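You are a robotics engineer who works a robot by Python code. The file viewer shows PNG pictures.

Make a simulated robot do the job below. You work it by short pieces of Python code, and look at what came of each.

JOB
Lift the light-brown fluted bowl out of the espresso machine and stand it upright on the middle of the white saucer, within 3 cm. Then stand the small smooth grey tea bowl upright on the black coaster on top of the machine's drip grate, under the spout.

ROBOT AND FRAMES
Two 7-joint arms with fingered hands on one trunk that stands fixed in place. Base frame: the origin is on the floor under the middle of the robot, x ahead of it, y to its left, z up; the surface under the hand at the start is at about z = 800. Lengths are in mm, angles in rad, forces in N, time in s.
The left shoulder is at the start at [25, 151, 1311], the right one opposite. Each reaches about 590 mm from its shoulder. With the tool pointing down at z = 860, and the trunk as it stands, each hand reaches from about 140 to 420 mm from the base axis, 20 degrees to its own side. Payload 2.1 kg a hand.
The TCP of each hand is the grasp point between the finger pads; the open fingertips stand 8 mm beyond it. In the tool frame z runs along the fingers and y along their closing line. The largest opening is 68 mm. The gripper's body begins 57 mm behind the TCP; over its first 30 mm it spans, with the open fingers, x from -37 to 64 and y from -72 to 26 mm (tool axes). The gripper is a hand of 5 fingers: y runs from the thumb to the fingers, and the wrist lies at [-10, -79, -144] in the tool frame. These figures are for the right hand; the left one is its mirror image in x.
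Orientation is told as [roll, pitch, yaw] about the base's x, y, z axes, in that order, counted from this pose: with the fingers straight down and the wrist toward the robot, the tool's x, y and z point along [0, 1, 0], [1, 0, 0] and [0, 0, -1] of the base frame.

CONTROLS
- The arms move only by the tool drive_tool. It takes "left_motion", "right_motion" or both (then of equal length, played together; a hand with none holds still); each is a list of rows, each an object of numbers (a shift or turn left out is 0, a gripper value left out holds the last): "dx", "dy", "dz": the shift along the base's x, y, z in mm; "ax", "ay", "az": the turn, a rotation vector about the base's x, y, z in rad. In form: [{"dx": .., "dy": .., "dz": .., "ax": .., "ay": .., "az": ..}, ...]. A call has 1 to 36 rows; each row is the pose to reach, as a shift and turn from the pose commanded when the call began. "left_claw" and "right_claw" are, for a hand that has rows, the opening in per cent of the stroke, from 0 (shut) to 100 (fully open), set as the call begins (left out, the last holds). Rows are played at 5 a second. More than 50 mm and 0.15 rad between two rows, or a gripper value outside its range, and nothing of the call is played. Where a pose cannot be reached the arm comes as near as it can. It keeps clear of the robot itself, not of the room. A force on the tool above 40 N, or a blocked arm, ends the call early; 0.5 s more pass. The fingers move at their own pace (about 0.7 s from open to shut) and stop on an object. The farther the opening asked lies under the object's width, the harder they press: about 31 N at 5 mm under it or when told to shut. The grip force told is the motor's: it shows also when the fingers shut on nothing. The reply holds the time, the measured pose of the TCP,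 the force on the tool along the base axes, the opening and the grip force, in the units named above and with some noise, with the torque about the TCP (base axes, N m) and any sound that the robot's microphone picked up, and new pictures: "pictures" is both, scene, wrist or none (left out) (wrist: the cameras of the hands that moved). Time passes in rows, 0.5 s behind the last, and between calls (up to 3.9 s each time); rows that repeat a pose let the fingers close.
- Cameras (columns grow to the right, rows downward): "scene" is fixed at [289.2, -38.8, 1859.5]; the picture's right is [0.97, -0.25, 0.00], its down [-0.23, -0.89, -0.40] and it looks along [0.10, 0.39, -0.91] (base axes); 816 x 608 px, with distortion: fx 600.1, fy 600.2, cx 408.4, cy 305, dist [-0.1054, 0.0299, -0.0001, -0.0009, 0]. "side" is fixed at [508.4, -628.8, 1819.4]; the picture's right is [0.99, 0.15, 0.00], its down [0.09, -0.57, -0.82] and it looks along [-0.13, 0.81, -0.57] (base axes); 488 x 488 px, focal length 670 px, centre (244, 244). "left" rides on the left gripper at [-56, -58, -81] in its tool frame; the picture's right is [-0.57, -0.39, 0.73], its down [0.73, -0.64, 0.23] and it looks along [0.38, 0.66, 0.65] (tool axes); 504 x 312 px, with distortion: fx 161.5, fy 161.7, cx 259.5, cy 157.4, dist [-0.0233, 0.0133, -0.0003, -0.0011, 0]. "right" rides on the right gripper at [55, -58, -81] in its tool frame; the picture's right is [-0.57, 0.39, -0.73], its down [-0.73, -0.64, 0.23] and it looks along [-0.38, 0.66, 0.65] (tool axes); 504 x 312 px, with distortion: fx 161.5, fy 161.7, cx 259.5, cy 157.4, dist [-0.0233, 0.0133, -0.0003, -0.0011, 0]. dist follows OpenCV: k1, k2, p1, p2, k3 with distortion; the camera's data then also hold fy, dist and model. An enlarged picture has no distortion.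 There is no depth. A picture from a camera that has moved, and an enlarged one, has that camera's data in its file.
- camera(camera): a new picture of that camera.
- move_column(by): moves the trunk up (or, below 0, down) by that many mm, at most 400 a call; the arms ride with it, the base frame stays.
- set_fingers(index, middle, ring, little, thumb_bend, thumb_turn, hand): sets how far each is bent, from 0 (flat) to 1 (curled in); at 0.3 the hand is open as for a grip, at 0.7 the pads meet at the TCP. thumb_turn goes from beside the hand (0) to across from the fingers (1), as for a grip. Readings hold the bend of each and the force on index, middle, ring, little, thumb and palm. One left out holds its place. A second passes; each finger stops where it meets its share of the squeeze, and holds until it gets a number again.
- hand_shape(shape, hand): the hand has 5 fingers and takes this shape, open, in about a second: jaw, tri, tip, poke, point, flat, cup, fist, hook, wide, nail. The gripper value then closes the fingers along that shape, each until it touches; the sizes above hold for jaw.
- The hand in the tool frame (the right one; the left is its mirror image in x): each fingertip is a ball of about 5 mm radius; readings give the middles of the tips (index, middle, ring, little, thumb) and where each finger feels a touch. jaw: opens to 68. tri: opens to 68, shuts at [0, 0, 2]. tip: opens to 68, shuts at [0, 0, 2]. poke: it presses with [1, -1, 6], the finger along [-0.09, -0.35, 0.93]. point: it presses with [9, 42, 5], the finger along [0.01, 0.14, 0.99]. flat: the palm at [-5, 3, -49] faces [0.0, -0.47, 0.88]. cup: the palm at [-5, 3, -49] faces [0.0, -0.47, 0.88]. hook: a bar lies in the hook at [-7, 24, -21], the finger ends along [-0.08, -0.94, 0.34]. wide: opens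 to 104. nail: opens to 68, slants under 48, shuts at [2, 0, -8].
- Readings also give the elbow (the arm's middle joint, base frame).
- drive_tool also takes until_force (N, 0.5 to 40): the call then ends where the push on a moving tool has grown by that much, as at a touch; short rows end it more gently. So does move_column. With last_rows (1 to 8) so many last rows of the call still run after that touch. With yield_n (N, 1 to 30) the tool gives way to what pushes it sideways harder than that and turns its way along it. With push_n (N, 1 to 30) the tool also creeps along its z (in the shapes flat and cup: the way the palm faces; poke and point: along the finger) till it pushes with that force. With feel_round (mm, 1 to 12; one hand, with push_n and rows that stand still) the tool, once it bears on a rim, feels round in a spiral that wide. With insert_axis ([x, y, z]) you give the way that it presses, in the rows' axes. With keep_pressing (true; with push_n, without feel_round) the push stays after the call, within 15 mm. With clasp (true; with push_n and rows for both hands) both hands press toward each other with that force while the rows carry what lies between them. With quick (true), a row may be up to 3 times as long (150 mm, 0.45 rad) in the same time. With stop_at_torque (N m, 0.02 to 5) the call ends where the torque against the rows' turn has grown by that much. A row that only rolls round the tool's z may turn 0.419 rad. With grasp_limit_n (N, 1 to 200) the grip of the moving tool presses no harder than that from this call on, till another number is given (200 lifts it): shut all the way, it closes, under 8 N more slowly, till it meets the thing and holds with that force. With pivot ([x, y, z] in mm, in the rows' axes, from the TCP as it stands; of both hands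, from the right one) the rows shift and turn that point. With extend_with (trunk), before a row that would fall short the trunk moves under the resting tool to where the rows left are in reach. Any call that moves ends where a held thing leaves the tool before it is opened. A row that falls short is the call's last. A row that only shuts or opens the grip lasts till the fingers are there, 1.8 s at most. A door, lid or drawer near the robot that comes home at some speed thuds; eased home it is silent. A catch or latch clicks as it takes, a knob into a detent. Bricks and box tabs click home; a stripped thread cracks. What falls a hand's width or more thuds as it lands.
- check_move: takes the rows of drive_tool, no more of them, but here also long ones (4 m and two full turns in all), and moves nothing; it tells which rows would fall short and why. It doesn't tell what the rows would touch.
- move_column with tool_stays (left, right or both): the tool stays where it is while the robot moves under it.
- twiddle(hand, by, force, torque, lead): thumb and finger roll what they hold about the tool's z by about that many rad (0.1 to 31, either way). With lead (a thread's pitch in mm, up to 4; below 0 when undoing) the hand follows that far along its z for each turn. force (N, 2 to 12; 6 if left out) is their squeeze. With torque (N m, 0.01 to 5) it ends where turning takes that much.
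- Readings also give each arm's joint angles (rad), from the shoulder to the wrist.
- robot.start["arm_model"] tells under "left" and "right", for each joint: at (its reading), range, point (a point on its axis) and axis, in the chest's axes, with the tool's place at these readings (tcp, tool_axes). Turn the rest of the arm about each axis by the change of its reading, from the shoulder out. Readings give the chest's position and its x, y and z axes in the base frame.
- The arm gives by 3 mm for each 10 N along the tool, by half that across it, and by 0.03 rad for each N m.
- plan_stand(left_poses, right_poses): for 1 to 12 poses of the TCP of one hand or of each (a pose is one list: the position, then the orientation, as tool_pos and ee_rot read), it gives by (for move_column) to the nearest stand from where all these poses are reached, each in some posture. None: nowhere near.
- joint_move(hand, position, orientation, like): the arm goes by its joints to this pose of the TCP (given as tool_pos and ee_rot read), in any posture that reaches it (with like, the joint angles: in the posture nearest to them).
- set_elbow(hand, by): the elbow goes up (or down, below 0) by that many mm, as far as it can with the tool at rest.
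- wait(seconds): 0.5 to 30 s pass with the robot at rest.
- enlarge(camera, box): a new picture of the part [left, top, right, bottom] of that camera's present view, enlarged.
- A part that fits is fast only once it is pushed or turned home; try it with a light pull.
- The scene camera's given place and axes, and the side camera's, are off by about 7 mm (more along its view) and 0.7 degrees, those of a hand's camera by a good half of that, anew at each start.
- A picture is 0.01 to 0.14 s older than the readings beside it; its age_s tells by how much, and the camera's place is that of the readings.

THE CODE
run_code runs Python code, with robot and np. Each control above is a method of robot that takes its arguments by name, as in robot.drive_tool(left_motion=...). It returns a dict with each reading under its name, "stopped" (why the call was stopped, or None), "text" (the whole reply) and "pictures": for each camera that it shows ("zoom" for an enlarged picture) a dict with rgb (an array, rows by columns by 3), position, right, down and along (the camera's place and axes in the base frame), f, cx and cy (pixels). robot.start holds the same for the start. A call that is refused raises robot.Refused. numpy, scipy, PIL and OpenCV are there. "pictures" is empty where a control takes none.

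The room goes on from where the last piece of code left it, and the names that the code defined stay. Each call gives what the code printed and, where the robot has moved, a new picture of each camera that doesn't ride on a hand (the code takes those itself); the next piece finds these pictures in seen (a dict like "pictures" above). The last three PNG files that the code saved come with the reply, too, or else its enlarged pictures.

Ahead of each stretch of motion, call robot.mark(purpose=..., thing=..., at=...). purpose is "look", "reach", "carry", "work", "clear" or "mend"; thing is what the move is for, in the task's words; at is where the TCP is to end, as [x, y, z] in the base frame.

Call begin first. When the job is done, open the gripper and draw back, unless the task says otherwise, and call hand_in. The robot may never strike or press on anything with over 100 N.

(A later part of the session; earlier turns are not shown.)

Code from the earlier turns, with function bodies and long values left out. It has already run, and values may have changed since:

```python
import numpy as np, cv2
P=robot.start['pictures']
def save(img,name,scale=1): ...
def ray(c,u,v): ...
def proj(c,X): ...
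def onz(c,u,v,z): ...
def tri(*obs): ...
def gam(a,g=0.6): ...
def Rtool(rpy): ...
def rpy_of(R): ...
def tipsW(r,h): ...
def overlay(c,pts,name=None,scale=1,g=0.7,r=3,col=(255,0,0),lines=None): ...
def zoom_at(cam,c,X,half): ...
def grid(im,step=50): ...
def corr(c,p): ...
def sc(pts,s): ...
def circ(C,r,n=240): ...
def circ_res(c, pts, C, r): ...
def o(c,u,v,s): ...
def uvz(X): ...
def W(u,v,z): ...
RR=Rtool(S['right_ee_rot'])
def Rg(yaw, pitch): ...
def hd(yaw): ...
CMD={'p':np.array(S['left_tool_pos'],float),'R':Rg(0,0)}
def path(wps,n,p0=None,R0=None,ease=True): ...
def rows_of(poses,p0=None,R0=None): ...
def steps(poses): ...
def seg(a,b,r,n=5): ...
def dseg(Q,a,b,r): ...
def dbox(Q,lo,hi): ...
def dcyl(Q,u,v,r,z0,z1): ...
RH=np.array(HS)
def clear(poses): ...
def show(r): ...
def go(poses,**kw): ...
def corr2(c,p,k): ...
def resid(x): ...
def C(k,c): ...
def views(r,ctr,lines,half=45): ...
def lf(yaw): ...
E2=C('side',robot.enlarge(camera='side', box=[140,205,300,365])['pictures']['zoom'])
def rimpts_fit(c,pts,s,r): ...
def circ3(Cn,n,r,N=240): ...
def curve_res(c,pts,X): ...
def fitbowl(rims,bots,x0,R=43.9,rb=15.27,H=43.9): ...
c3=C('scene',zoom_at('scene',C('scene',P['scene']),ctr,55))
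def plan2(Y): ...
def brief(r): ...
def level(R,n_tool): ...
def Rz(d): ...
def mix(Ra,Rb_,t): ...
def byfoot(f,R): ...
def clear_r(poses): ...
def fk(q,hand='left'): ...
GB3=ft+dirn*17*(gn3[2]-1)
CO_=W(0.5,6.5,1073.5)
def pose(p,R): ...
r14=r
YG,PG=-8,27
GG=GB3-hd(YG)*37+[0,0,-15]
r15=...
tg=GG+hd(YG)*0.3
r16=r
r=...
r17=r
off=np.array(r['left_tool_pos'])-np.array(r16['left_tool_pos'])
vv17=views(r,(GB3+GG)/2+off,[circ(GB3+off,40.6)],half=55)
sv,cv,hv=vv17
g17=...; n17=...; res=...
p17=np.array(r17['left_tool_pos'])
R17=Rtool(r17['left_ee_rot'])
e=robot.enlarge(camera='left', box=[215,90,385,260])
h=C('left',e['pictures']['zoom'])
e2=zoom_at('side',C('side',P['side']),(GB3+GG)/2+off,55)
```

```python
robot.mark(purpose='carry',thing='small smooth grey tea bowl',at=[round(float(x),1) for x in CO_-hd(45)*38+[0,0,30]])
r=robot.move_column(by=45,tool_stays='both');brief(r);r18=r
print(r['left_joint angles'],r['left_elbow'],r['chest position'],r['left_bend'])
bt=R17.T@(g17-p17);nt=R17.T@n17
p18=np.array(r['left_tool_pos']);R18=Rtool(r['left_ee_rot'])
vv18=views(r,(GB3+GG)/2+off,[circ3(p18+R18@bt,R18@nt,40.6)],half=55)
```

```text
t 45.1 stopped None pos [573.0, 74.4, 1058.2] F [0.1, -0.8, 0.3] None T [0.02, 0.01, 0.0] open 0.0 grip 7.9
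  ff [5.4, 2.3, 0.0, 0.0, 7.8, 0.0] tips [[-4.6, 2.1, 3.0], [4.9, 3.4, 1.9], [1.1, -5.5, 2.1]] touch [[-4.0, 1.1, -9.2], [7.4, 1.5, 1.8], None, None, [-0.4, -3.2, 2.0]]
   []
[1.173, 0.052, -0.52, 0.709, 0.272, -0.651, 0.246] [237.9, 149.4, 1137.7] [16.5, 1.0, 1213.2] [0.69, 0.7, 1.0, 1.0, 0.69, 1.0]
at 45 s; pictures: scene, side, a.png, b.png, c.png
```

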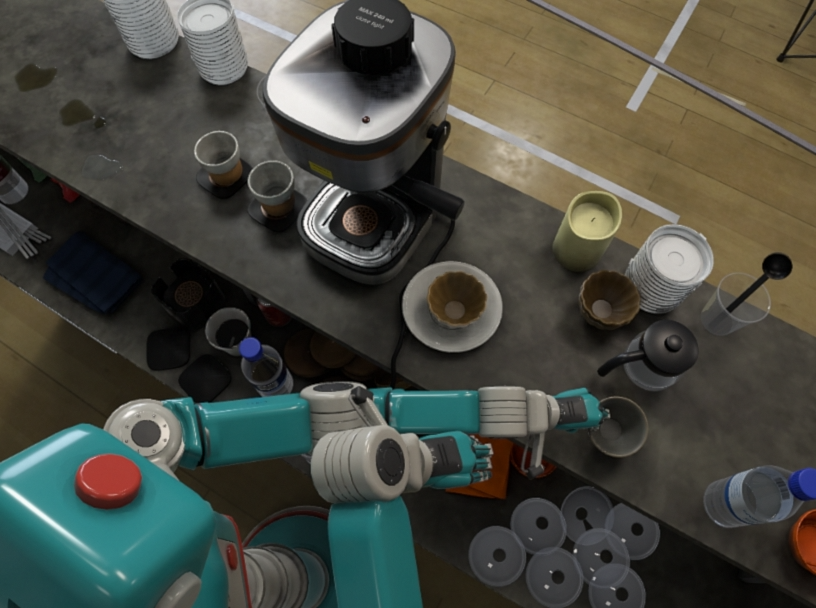

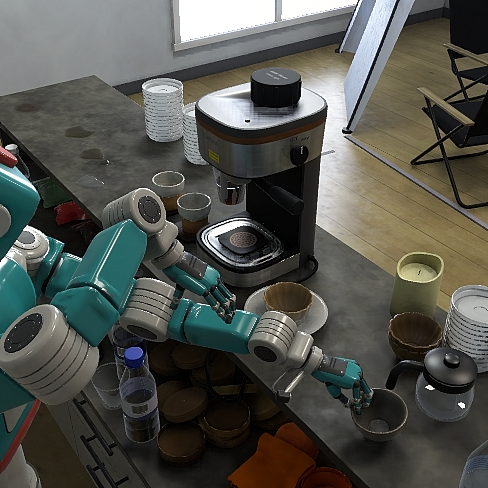

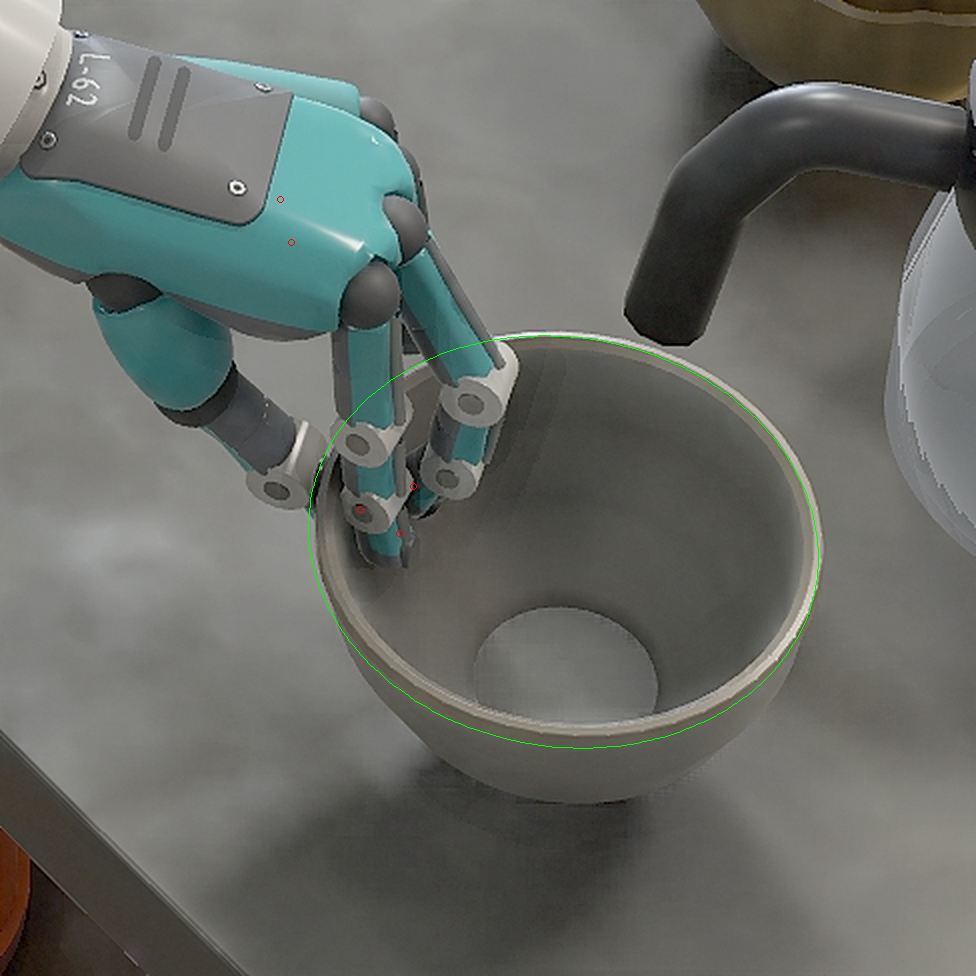

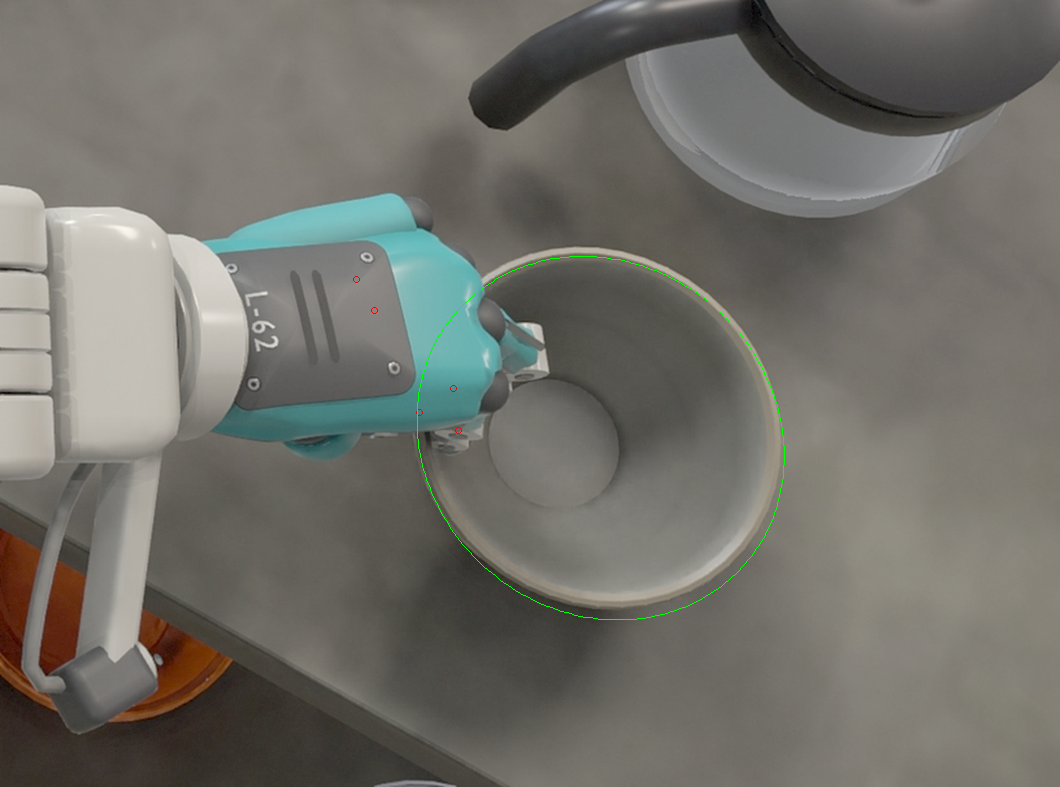

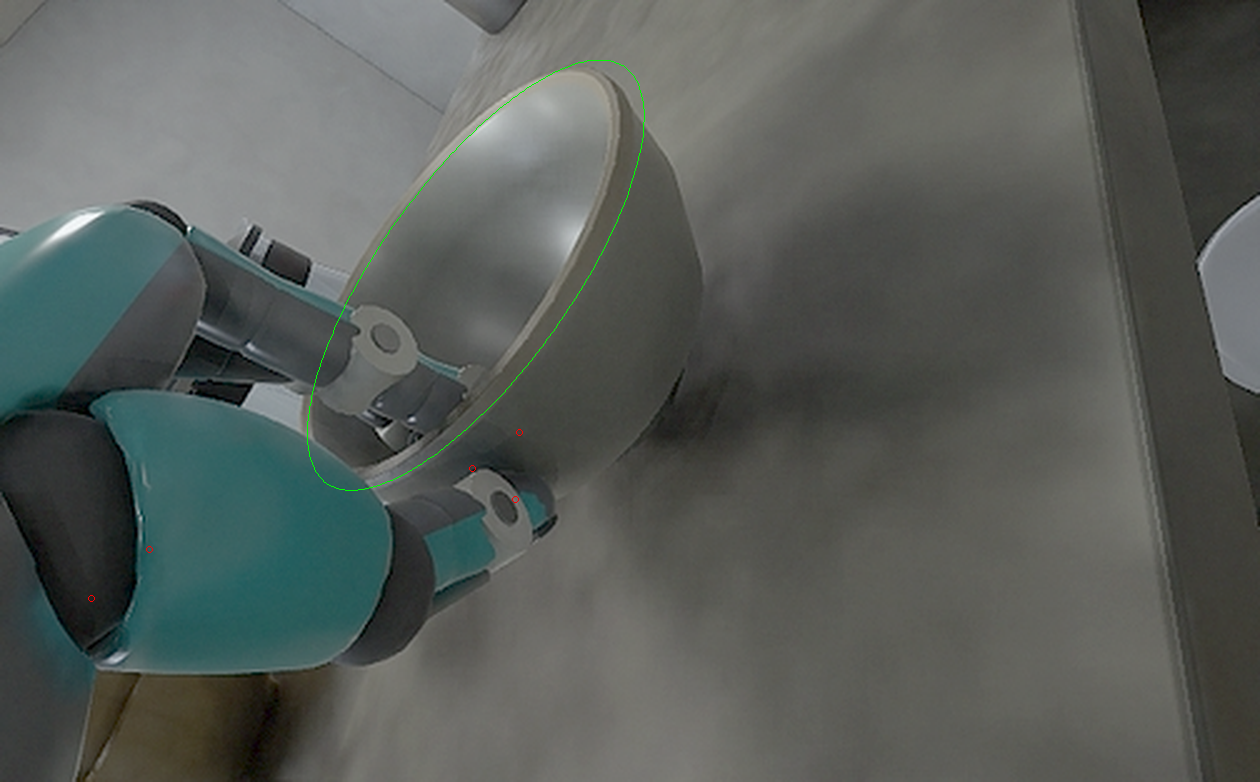

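```python
sv,cv,hv=vv18
g18,n18,res=fitbowl([(cv,sc([(490,563),(610,608),(700,582),(762,515),(783,440),(757,347),(680,273),(582,247),(510,263)],1.3)),(sv,sc([(314,525),(350,630),(455,712),(585,739),(722,709),(803,628),(823,550),(783,446),(683,362),(552,331)],2)),(hv,sc([(570,68),(621,112),(598,220),(552,305),(487,388),(420,443),(342,298),(405,192),(495,100)],2.5))],[(cv,sc([(488,441),(548,379),(620,450),(560,508)],1.3)),(sv,sc([(558,606),(658,686),(473,675)],2))],[601,60,1073,-.09,-.07],R=40.6,rb=15.33,H=41.2)
bt=R18.T@(g18-p18);nt=R18.T@n18;print(g18,n18,res,bt,nt)
r=robot.move_column(by=60);brief(r);r19=r
print(r['left_joint angles'],r['left_elbow'],r['chest position'],r['right_tool_pos'],r['left_ee_rot'])
CMD['p']=np.array(r['left_tool_pos'],float);CMD['R']=Rtool(r['left_ee_rot'])
pR=np.array(r['right_tool_pos']);RHW=pR+RH[:,:3]@RR.T
foot_t=bt-nt*44.3
Rlev=level(CMD['R'],nt)
print('foot now',uvz(CMD['p']+CMD['R']@foot_t),'level rpy',np.degrees(rpy_of(Rlev)))
Rend=Rz(58)@Rlev
wps=[byfoot(W(-92,-360,1090),mix(CMD['R'],Rz(12)@Rlev,1)),byfoot(W(-95,-210,1092),Rz(33)@Rlev),byfoot(W(-74,-80,1092),Rz(50)@Rlev),byfoot(W(-28,-8,1089),Rend),byfoot(CO_+[0,0,8],Rend)]
pA_=path(wps,22);print(steps(pA_),clear(pA_))
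print([uvz(p+R@foot_t).round().tolist()[0] for p,R in pA_])
print(robot.check_move(left_motion=rows_of(pA_))['text'])
```

```text
[ 601.103   59.711 1074.181] [-0.087 -0.088  0.992] [ 0.4 -0.5 -2.  -2.1 -0.7 -0.  -0.   0.1  0.2  0.1  0.9  0.9  0.5  0.7  0.1 -0.1 -1.3 -1.1 -1.  -0.4 -1.  -0.2 -0.1 -0.3 -1.4  0.1  1.1  1.1  0.   0.3  0.1
 -0.7 -1.   0.6 -1. ] [-10.625  33.874  -0.764] [-0.101  0.382 -0.919]
t 46.5 stopped None pos [573.3, 75.5, 1117.6] F [0.3, 1.0, 0.2] None T [0.01, 0.02, 0.03] open 0.0 grip 7.4
  ff [4.8, 2.2, 0.0, 0.0, 7.5, 0.1] tips [[-4.6, 2.1, 3.0], [4.9, 3.4, 1.9], [0.5, -4.2, 2.0]] touch [[-4.7, 0.0, 2.7], [5.6, 1.6, 2.3], None, None, [0.0, -3.5, 2.1]]
   []
[1.176, -0.023, -0.33, 0.606, 0.19, -0.613, 0.113] [234.6, 138.9, 1204.6] [12.3, -0.5, 1273.3] [347.9, 54.3, 1292.8] [-0.002, -0.468, -0.14]
foot now [[ -88.327 -463.412 1089.622]] level rpy [ -6.281 -22.436  -5.448]
([7.2, 10.8, 14.3, 17.6, 20.6, 23.3, 25.5, 27.4, 28.8, 29.8, 30.3, 30.6, 30.7, 29.6, 27.5, 25.2, 25.4, 22.9, 18.3, 14.6, 12.4, 8.5], 0.07942519393137681) {'head': (44, 21), 'basket': (20, 20), 'spout': (19, 21), 'handle': (47, 21), 'wand': (34, 21), 'tray': (12, 21), 'counter': (68, 21), 'rhand': (45, 2)}
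[[-89.0, -456.0, 1090.0], [-89.0, -445.0, 1090.0], [-90.0, -430.0, 1090.0], [-91.0, -412.0, 1090.0], [-91.0, -391.0, 1090.0], [-92.0, -367.0, 1090.0], [-92.0, -341.0, 1090.0], [-93.0, -312.0, 1091.0], [-95.0, -282.0, 1091.0], [-96.0, -250.0, 1092.0], [-95.0, -218.0, 1092.0], [-93.0, -185.0, 1092.0], [-89.0, -153.0, 1092.0], [-83.0, -121.0, 1092.0], [-77.0, -93.0, 1092.0], [-70.0, -67.0, 1092.0], [-57.0, -42.0, 1091.0], [-43.0, -23.0, 1090.0], [-30.0, -10.0, 1089.0], [-18.0, -2.0, 1087.0], [-7.0, 4.0, 1084.0], [1.0, 6.0, 1082.0]]
every row is in reach
left fingertips at the last pose, as now bent (base frame): [[314.0, 441.0, 1110.0], [308.0, 448.0, 1111.0], [280.0, 440.0, 1149.0], [274.0, 444.0, 1151.0], [306.0, 438.0, 1108.0]]
at 46 s; pictures: scene, side
```

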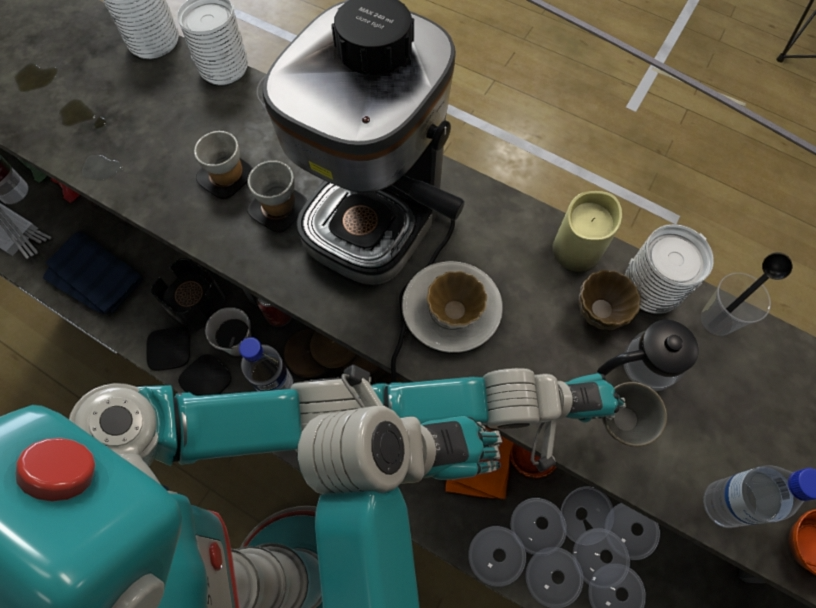

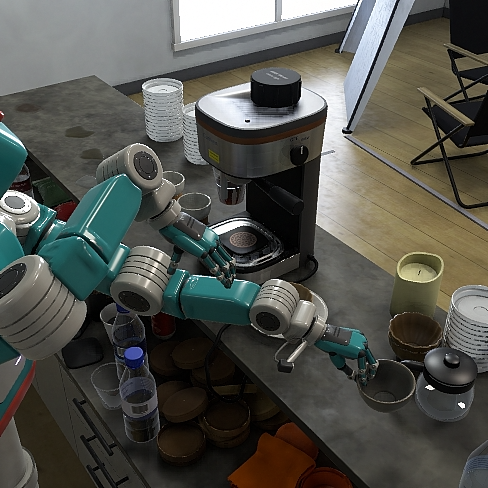

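```python
robot.mark(purpose='carry',thing='small smooth grey tea bowl',at=[round(float(x),1) for x in byfoot(CO_,Rend)[0]])
r=go(pA_);brief(r);r20=r;print(pA_[-1][0],r['left_elbow'])
p20=np.array(r['left_tool_pos']);R20=Rtool(r['left_ee_rot'])
vv20=views(r,p20+R20@bt-[0,0,18],[circ3(p20+R20@bt,R20@nt,40.6),circ3(p20+R20@foot_t,R20@nt,17)],half=48)
```

```text
t 51.9 stopped None pos [308.3, 442.4, 1112.6] F [-0.4, 0.2, -1.0] None T [-0.03, 0.01, 0.02] open 0.0 grip 7.9
  ff [5.1, 2.9, 0.0, 0.0, 7.6, 0.1] tips [[-4.6, 2.1, 3.0], [7.2, 4.3, 2.5], [1.0, -6.6, 1.3]] touch [[-5.3, 2.1, -10.3], [9.0, 2.8, 4.7], None, None, [-0.4, -2.5, 1.1]]
   []
[ 308.882  441.893 1111.096] [50.6, 288.1, 1103.5]
at 52 s; pictures: scene, side, a.png, b.png, c.png
```

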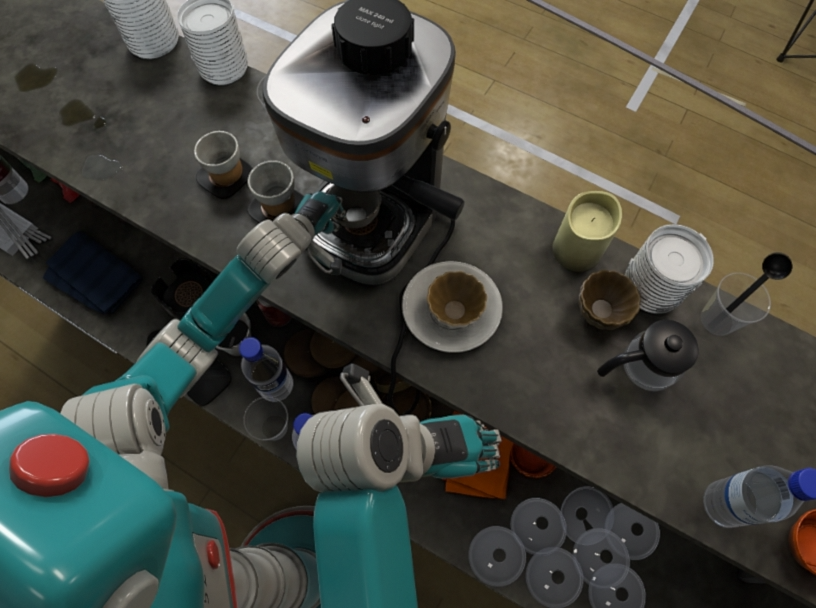

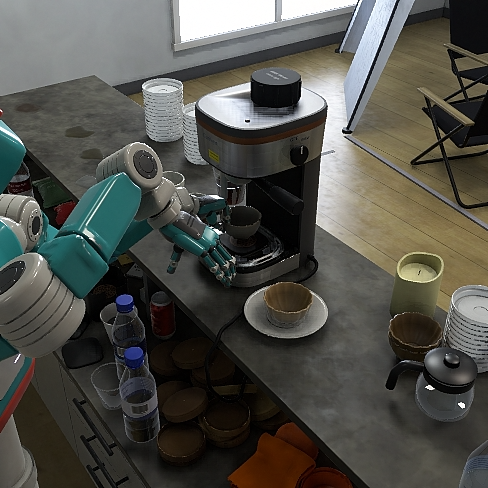

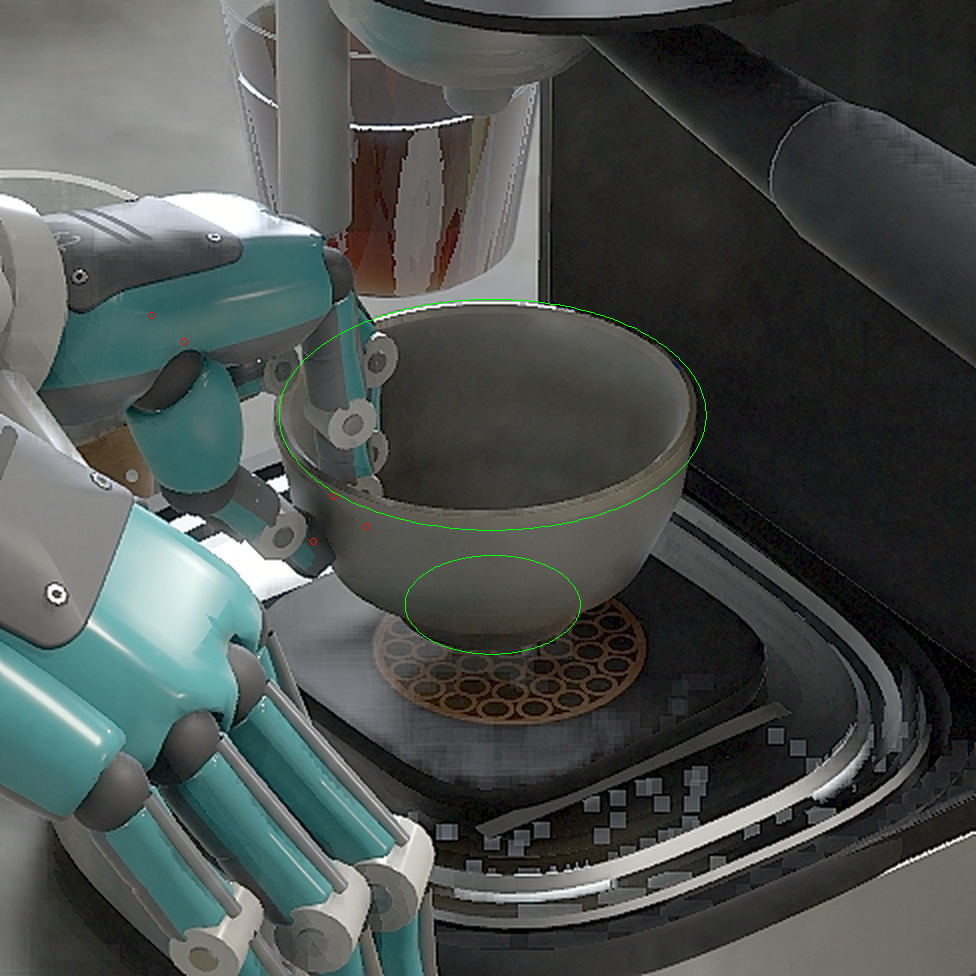

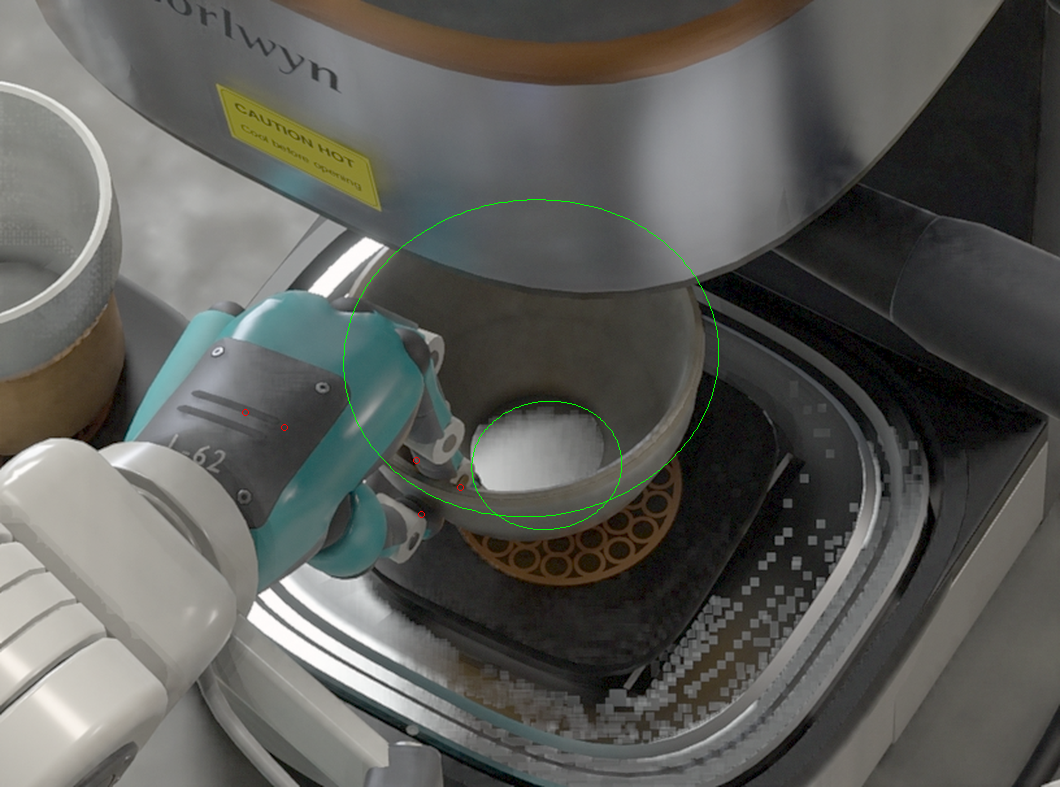

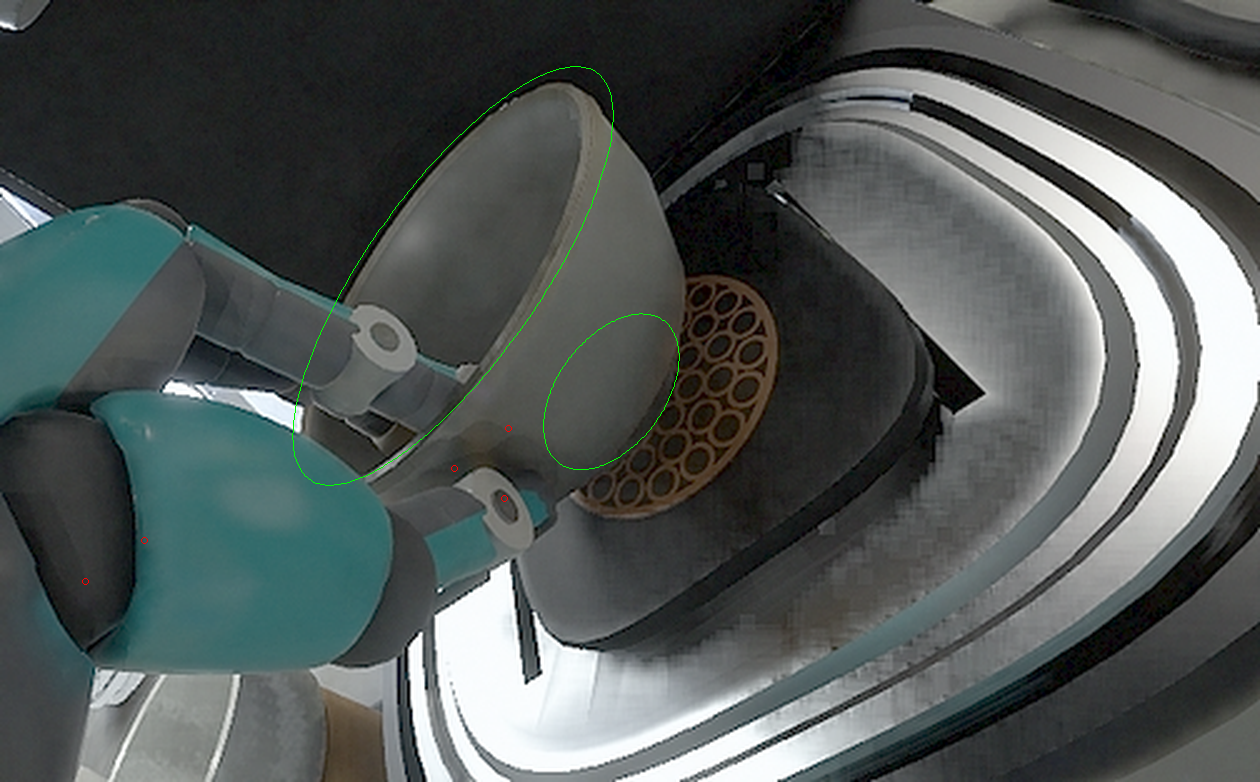

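```python
sv,cv,hv=vv20
g20,n20,res=fitbowl([(cv,sc([(351,289),(385,255),(704,345),(690,405),(650,455),(590,490),(510,498),(440,485)],1.3)),(sv,sc([(273,415),(305,472),(400,510),(490,518),(600,500),(675,455),(697,405),(665,350),(590,315),(490,301),(400,312)],2)),(hv,sc([(555,83),(591,125),(575,215),(530,305),(480,378),(410,450),(345,298),(410,195),(490,115)],2.5))],[],[334,462,1127,0,0],R=40.6,rb=15.33,H=41.2)
f20=g20-n20*44.3
print(g20,n20,np.degrees(np.arccos(n20[2])),res);print('foot',f20,uvz(f20),circ3(f20,n20,17)[:,2].min(),CO_)
# coaster centre and top from the earlier clear pictures
X,e=tri(o(E2,629,211,2),(c3,457.5,300));print('coaster',X,uvz(X),e)
```

```text
[ 333.473  464.062 1125.747] [-0.02   0.024  1.   ] 1.7973039952347647 [ 0.2 -1.  -0.5  0.1  0.1  0.1 -1.5 -1.7  0.1  0.3 -0.1 -0.2 -0.1 -0.3 -0.4 -0.3 -0.3 -0.  -0.1  0.1  0.2  0.7  0.4  0.2 -0.5  0.2  0.5  0.1]
foot [ 334.377  463.007 1081.468] [[   1.769    9.771 1081.468]] 1080.935315629585 [ 335.792  459.797 1073.5  ]
coaster [ 338.674  459.51  1074.235] [[   2.335    4.259 1074.235]] [0.0, 0.0]
at 52 s; pictures: none, as the robot has not moved
```

```python
p0=CMD['p'].copy();d=np.array([336.0,459.8,1073.0])-f20
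robot.mark(purpose='carry',thing='small smooth grey tea bowl',at=[round(float(x),1) for x in p20+d])
ps=[(p0+d*[.7,.7,.3],CMD['R']),(p0+d*[1,1,.6],CMD['R']),(p0+d*[1,1,.85],CMD['R']),(p0+d,CMD['R'])]
r=go(ps,until_force=2.5);brief(r);r21=r
off=np.array(r['left_tool_pos'])-p20;print(off,d)
vv21=views(r,g20+off-[0,0,18],[circ([336,459.8,1074.2+44.3],40.6),circ([336,459.8,1074.2],17)],half=48)
```

```text
t 53.2 stopped None pos [310.2, 438.0, 1104.4] F [-0.5, -0.5, 1.4] None T [0.04, 0.0, 0.03] open 0.0 grip 7.9
  ff [4.3, 3.5, 0.0, 0.0, 7.0, 0.0] tips [[-4.6, 2.1, 3.0], [7.2, 4.3, 2.5], [0.6, -5.6, 1.8]] touch [[-5.0, 0.3, 1.9], [9.5, 2.0, 4.5], None, None, [0.7, -3.4, 1.5]]
   []
[ 1.9 -4.4 -8.2] [ 1.623 -3.207 -8.468]
at 53 s; pictures: scene, side, a.png, b.png, c.png
```

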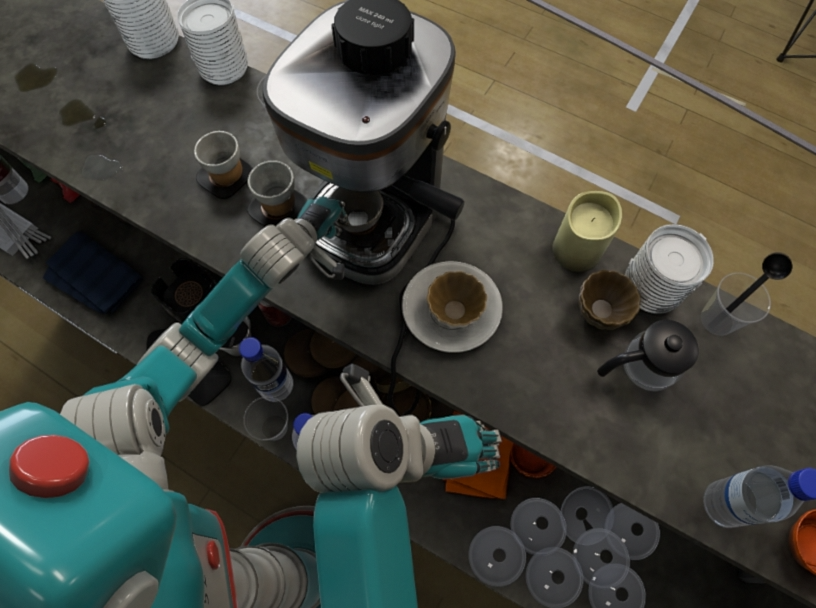

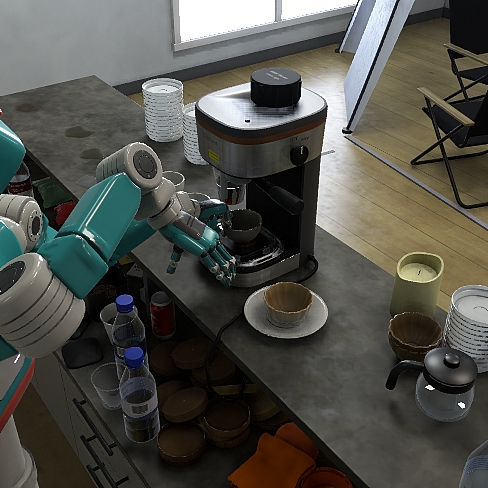

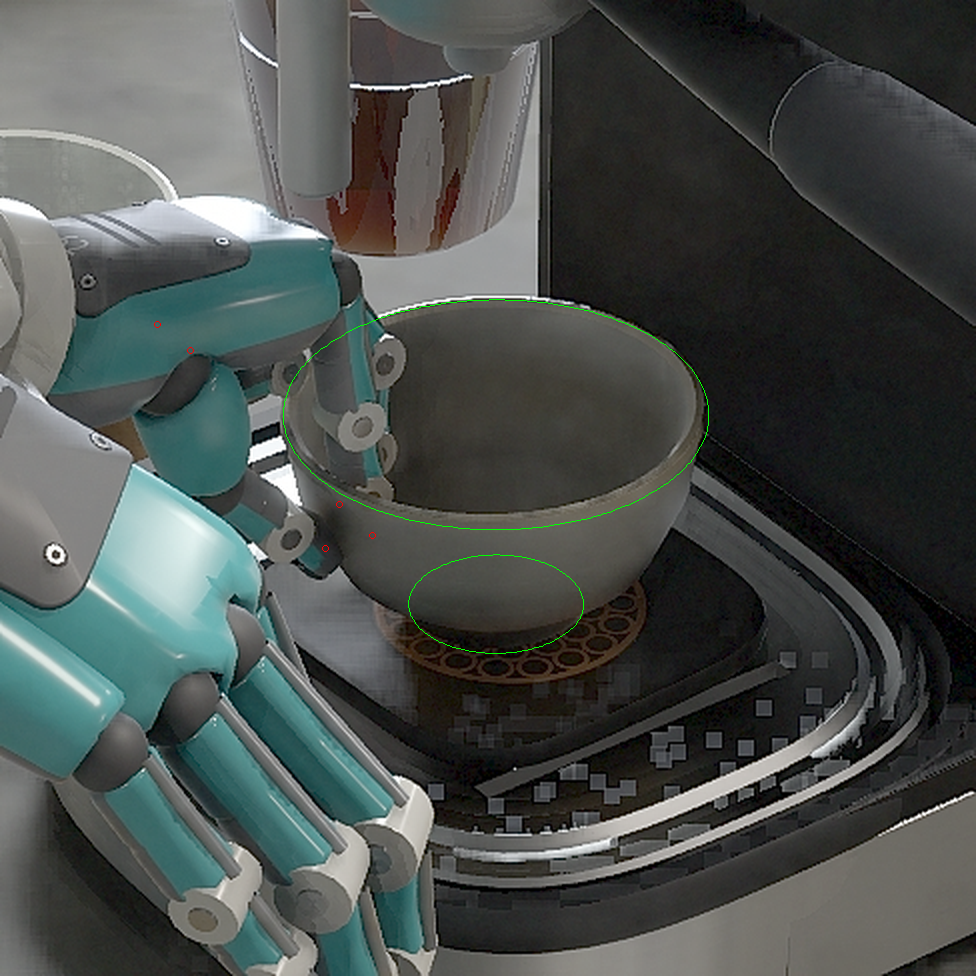

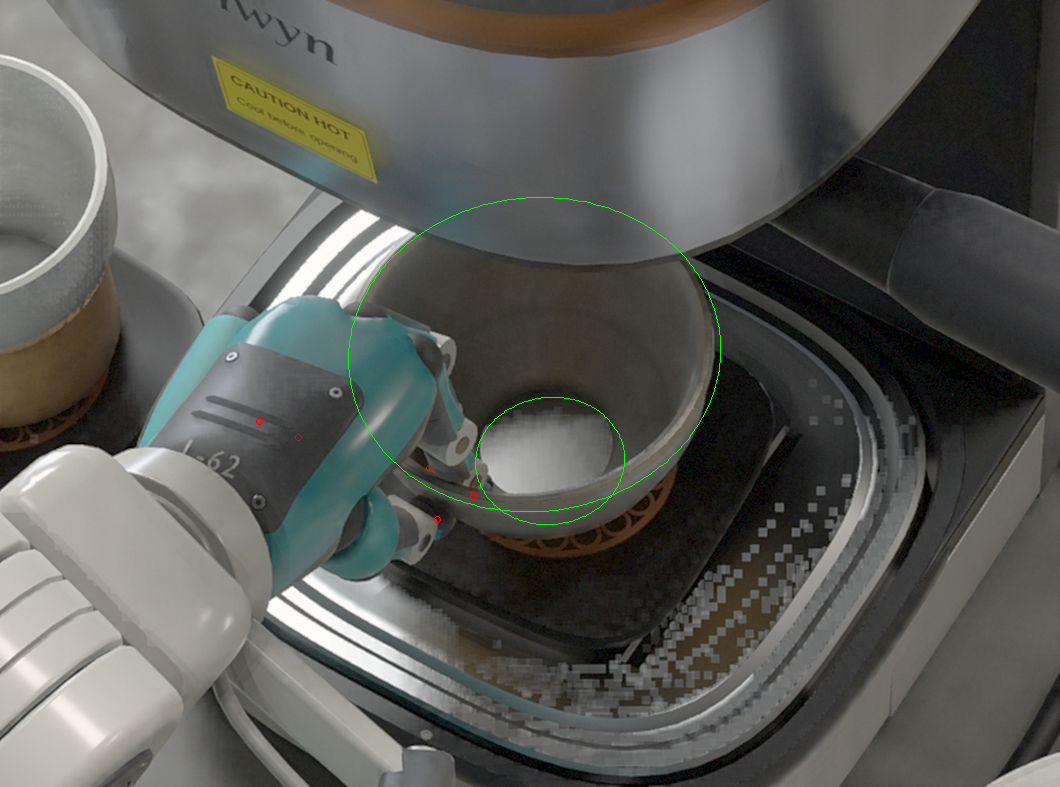

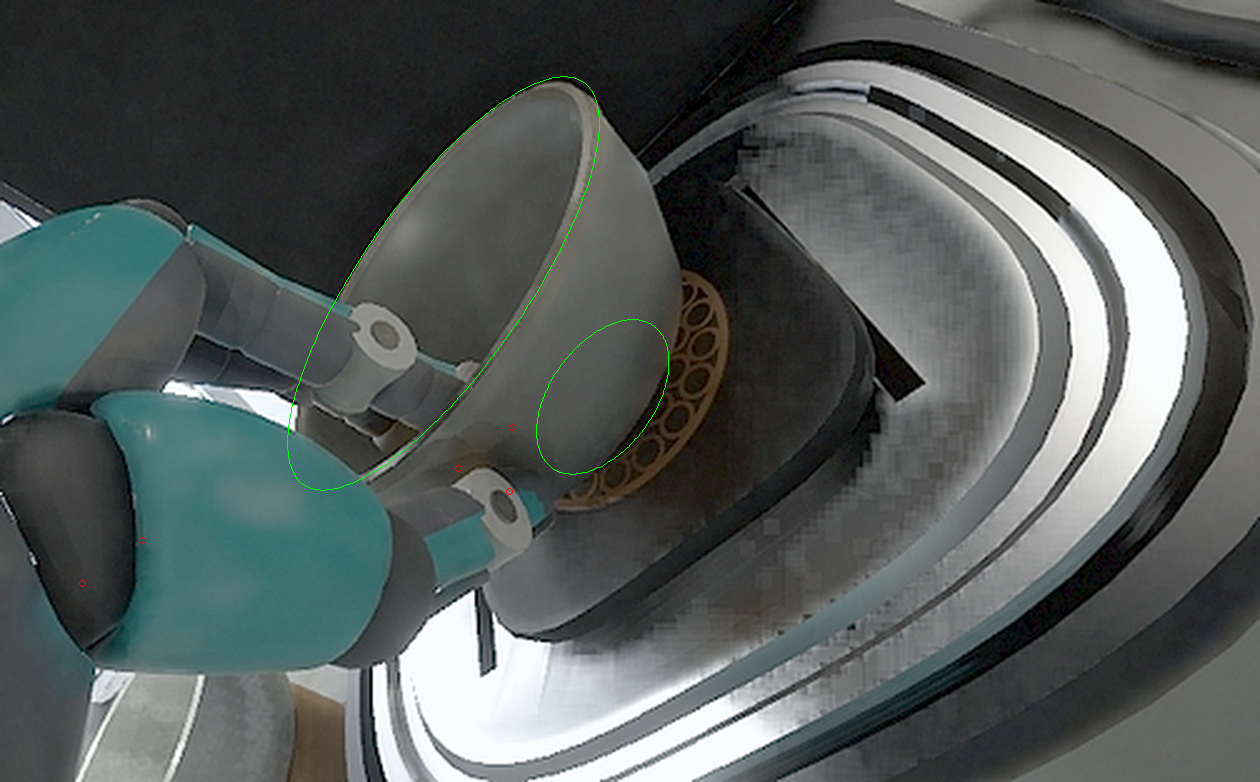

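```python
CMD['p']=np.array(r21['left_tool_pos'],float);p0=CMD['p'].copy();R0_=CMD['R']
Ro=Rg(48,26)
endp=W(-165,-10,1175)
pB=path([(p0-hd(50)*9+[0,0,19],R0_),(p0-hd(48)*34+[0,0,34],mix(R0_,Ro,.4)),(endp,Ro)],12)
print(steps(pB),clear(pB))
gcf=np.array([336,459.8,1118.5]);tt=np.array(r14['left_fingertips'])[[0,1,4]]
for p,R in pB[:8]:
    X=p+tt@R.T;print(np.hypot(*(X-gcf)[:,:2].T).round(),(X[:,2]-gcf[2]).round())
ck=robot.check_move(left_motion=rows_of(pB))['text'];print(ck)
if ck.startswith('every') and clear(pB)['basket'][0]>6:
    robot.mark(purpose='clear',thing='small smooth grey tea bowl',at=[round(float(x),1) for x in endp])
    r=go([(p0,R0_)],left_claw=50);brief(r)
    if r['left_opening']>28 and max(r['left_finger forces'])<0.6:
        r=go(pB);brief(r);print(r['left_elbow'])
    r22=r
    vv22=views(r,gcf-[0,0,15],[circ(gcf,40.6)],half=50)
```

```text
([5.8, 9.5, 11.3, 15.2, 17.1, 18.0, 18.3, 17.5, 15.8, 13.1, 9.6, 5.6], 0.030410829169162667) {'head': (39, 5), 'basket': (11, 2), 'spout': (18, 2), 'handle': (42, 2), 'wand': (39, 0), 'tray': (11, 0), 'counter': (67, 0), 'rhand': (159, 11)}
[14. 19. 56.] [ -2.  -3. -20.]
[18. 22. 60.] [  6.   6. -11.]
[25. 28. 67.] [15. 14. -3.]
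[39. 41. 81.] [23. 22.  5.]
[54. 56. 96.] [30. 30. 12.]
[ 71.  71. 112.] [38. 38. 19.]
[ 88.  88. 129.] [45. 45. 26.]
[104. 104. 145.] [51. 52. 32.]
left hand would fall short: row 9, 10, 11, 12 (row 9: joint 4 at its end (1 is at the shoulder); short by 17.0 mm and 0.017 rad; the last pose is in reach with the trunk moved by -150.0 mm; with extend_with the robot looks for a place from which the rows are in reach)
left fingertips at the last pose, as now bent (base frame): [[236.0, 331.0, 1172.0], [228.0, 340.0, 1174.0], [203.0, 327.0, 1211.0], [197.0, 330.0, 1215.0], [226.0, 329.0, 1170.0]]
at 53 s; pictures: scene, side
```

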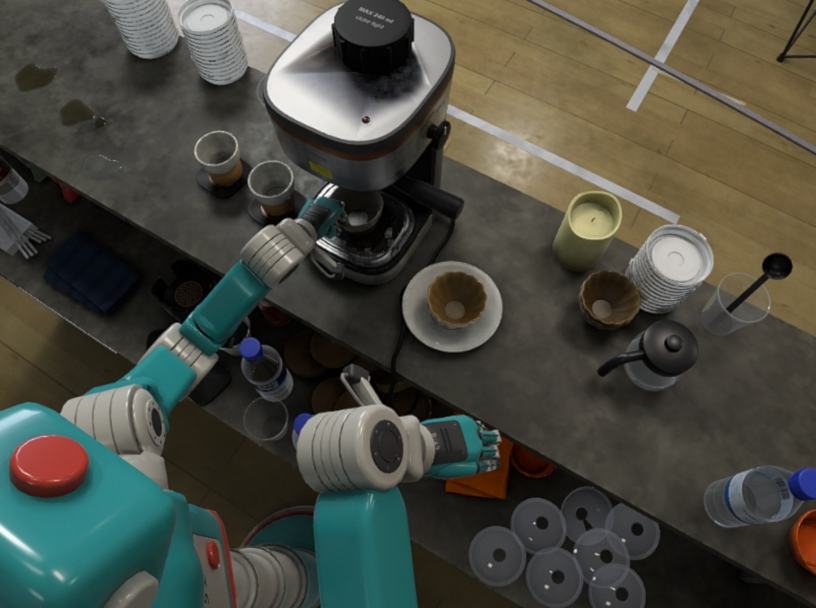

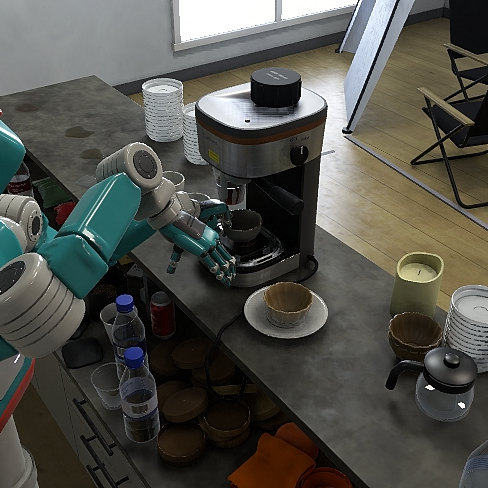

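```python
Ro=Rg(12,24)
endp=W(-150,-75,1172)
pB=path([(p0-hd(50)*9+[0,0,19],R0_),(p0-hd(48)*34+[0,0,34],R0_),(W(-112,-5,1154),mix(R0_,Ro,.35)),(endp,Ro)],14)
print(steps(pB),clear(pB))
for p,R in pB[:7]:
    X=p+tt@R.T;print(np.hypot(*(X-gcf)[:,:2].T).round(),(X[:,2]-gcf[2]).round())
ck=robot.check_move(left_motion=rows_of(pB))['text'];print(ck)
if ck.startswith('every') and clear(pB)['basket'][0]>6:
    robot.mark(purpose='clear',thing='small smooth grey tea bowl',at=[round(float(x),1) for x in endp])
    r=go([(p0,R0_)],left_claw=50);brief(r)
    if r['left_opening']>28 and max(r['left_finger forces'])<0.6:
        r=go(pB);brief(r);print(r['left_elbow'])
    r22=r
    vv22=views(r,gcf-[0,0,15],[circ(gcf,40.6)],half=50)
```

```text
([7.0, 10.9, 14.2, 18.7, 17.2, 17.3, 15.1, 14.0, 14.9, 14.9, 13.8, 11.8, 8.9, 5.5], 0.10248538686470458) {'head': (39, 4), 'basket': (13, 2), 'spout': (17, 2), 'handle': (43, 1), 'wand': (39, 0), 'tray': (12, 0), 'counter': (68, 0), 'rhand': (166, 13)}
[14. 19. 57.] [ -1.  -2. -19.]
[19. 23. 61.] [ 9.  8. -9.]
[30. 32. 72.] [18. 17.  1.]
[47. 48. 89.] [26. 26.  9.]
[ 63.  64. 105.] [32. 32. 15.]
[ 80.  79. 121.] [38. 37. 20.]
[ 95.  92. 134.] [42. 42. 24.]
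every row is in reach
left fingertips at the last pose, as now bent (base frame): [[291.0, 292.0, 1169.0], [290.0, 304.0, 1171.0], [263.0, 308.0, 1209.0], [260.0, 315.0, 1213.0], [282.0, 296.0, 1168.0]]
t 54.7 stopped None pos [309.5, 438.2, 1103.3] F [-0.3, 0.6, 0.6] [-0.22, -0.29, 0.53] T [0.0, 0.02, 0.01] open 34.4 grip 0.0
  ff [0.1, 0.0, 0.1, 0.0, 0.1, 0.0] tips [[-6.2, 21.8, 3.5], [6.3, 21.8, 1.9], [0.4, -23.4, 2.3]] touch None
   []
t 58.0 stopped None pos [287.1, 297.1, 1171.2] F [-0.2, -0.3, 0.3] None T [0.03, 0.01, 0.05] open 34.4 grip 0.1
  ff [0.1, 0.0, 0.0, 0.1, 0.1, 0.0] tips [[-6.2, 21.8, 3.5], [6.3, 21.8, 1.9], [0.4, -23.4, 2.3]] touch None
   []
[26.6, 300.8, 1115.5]
at 58 s; pictures: scene, side, a.png, b.png, c.png
```

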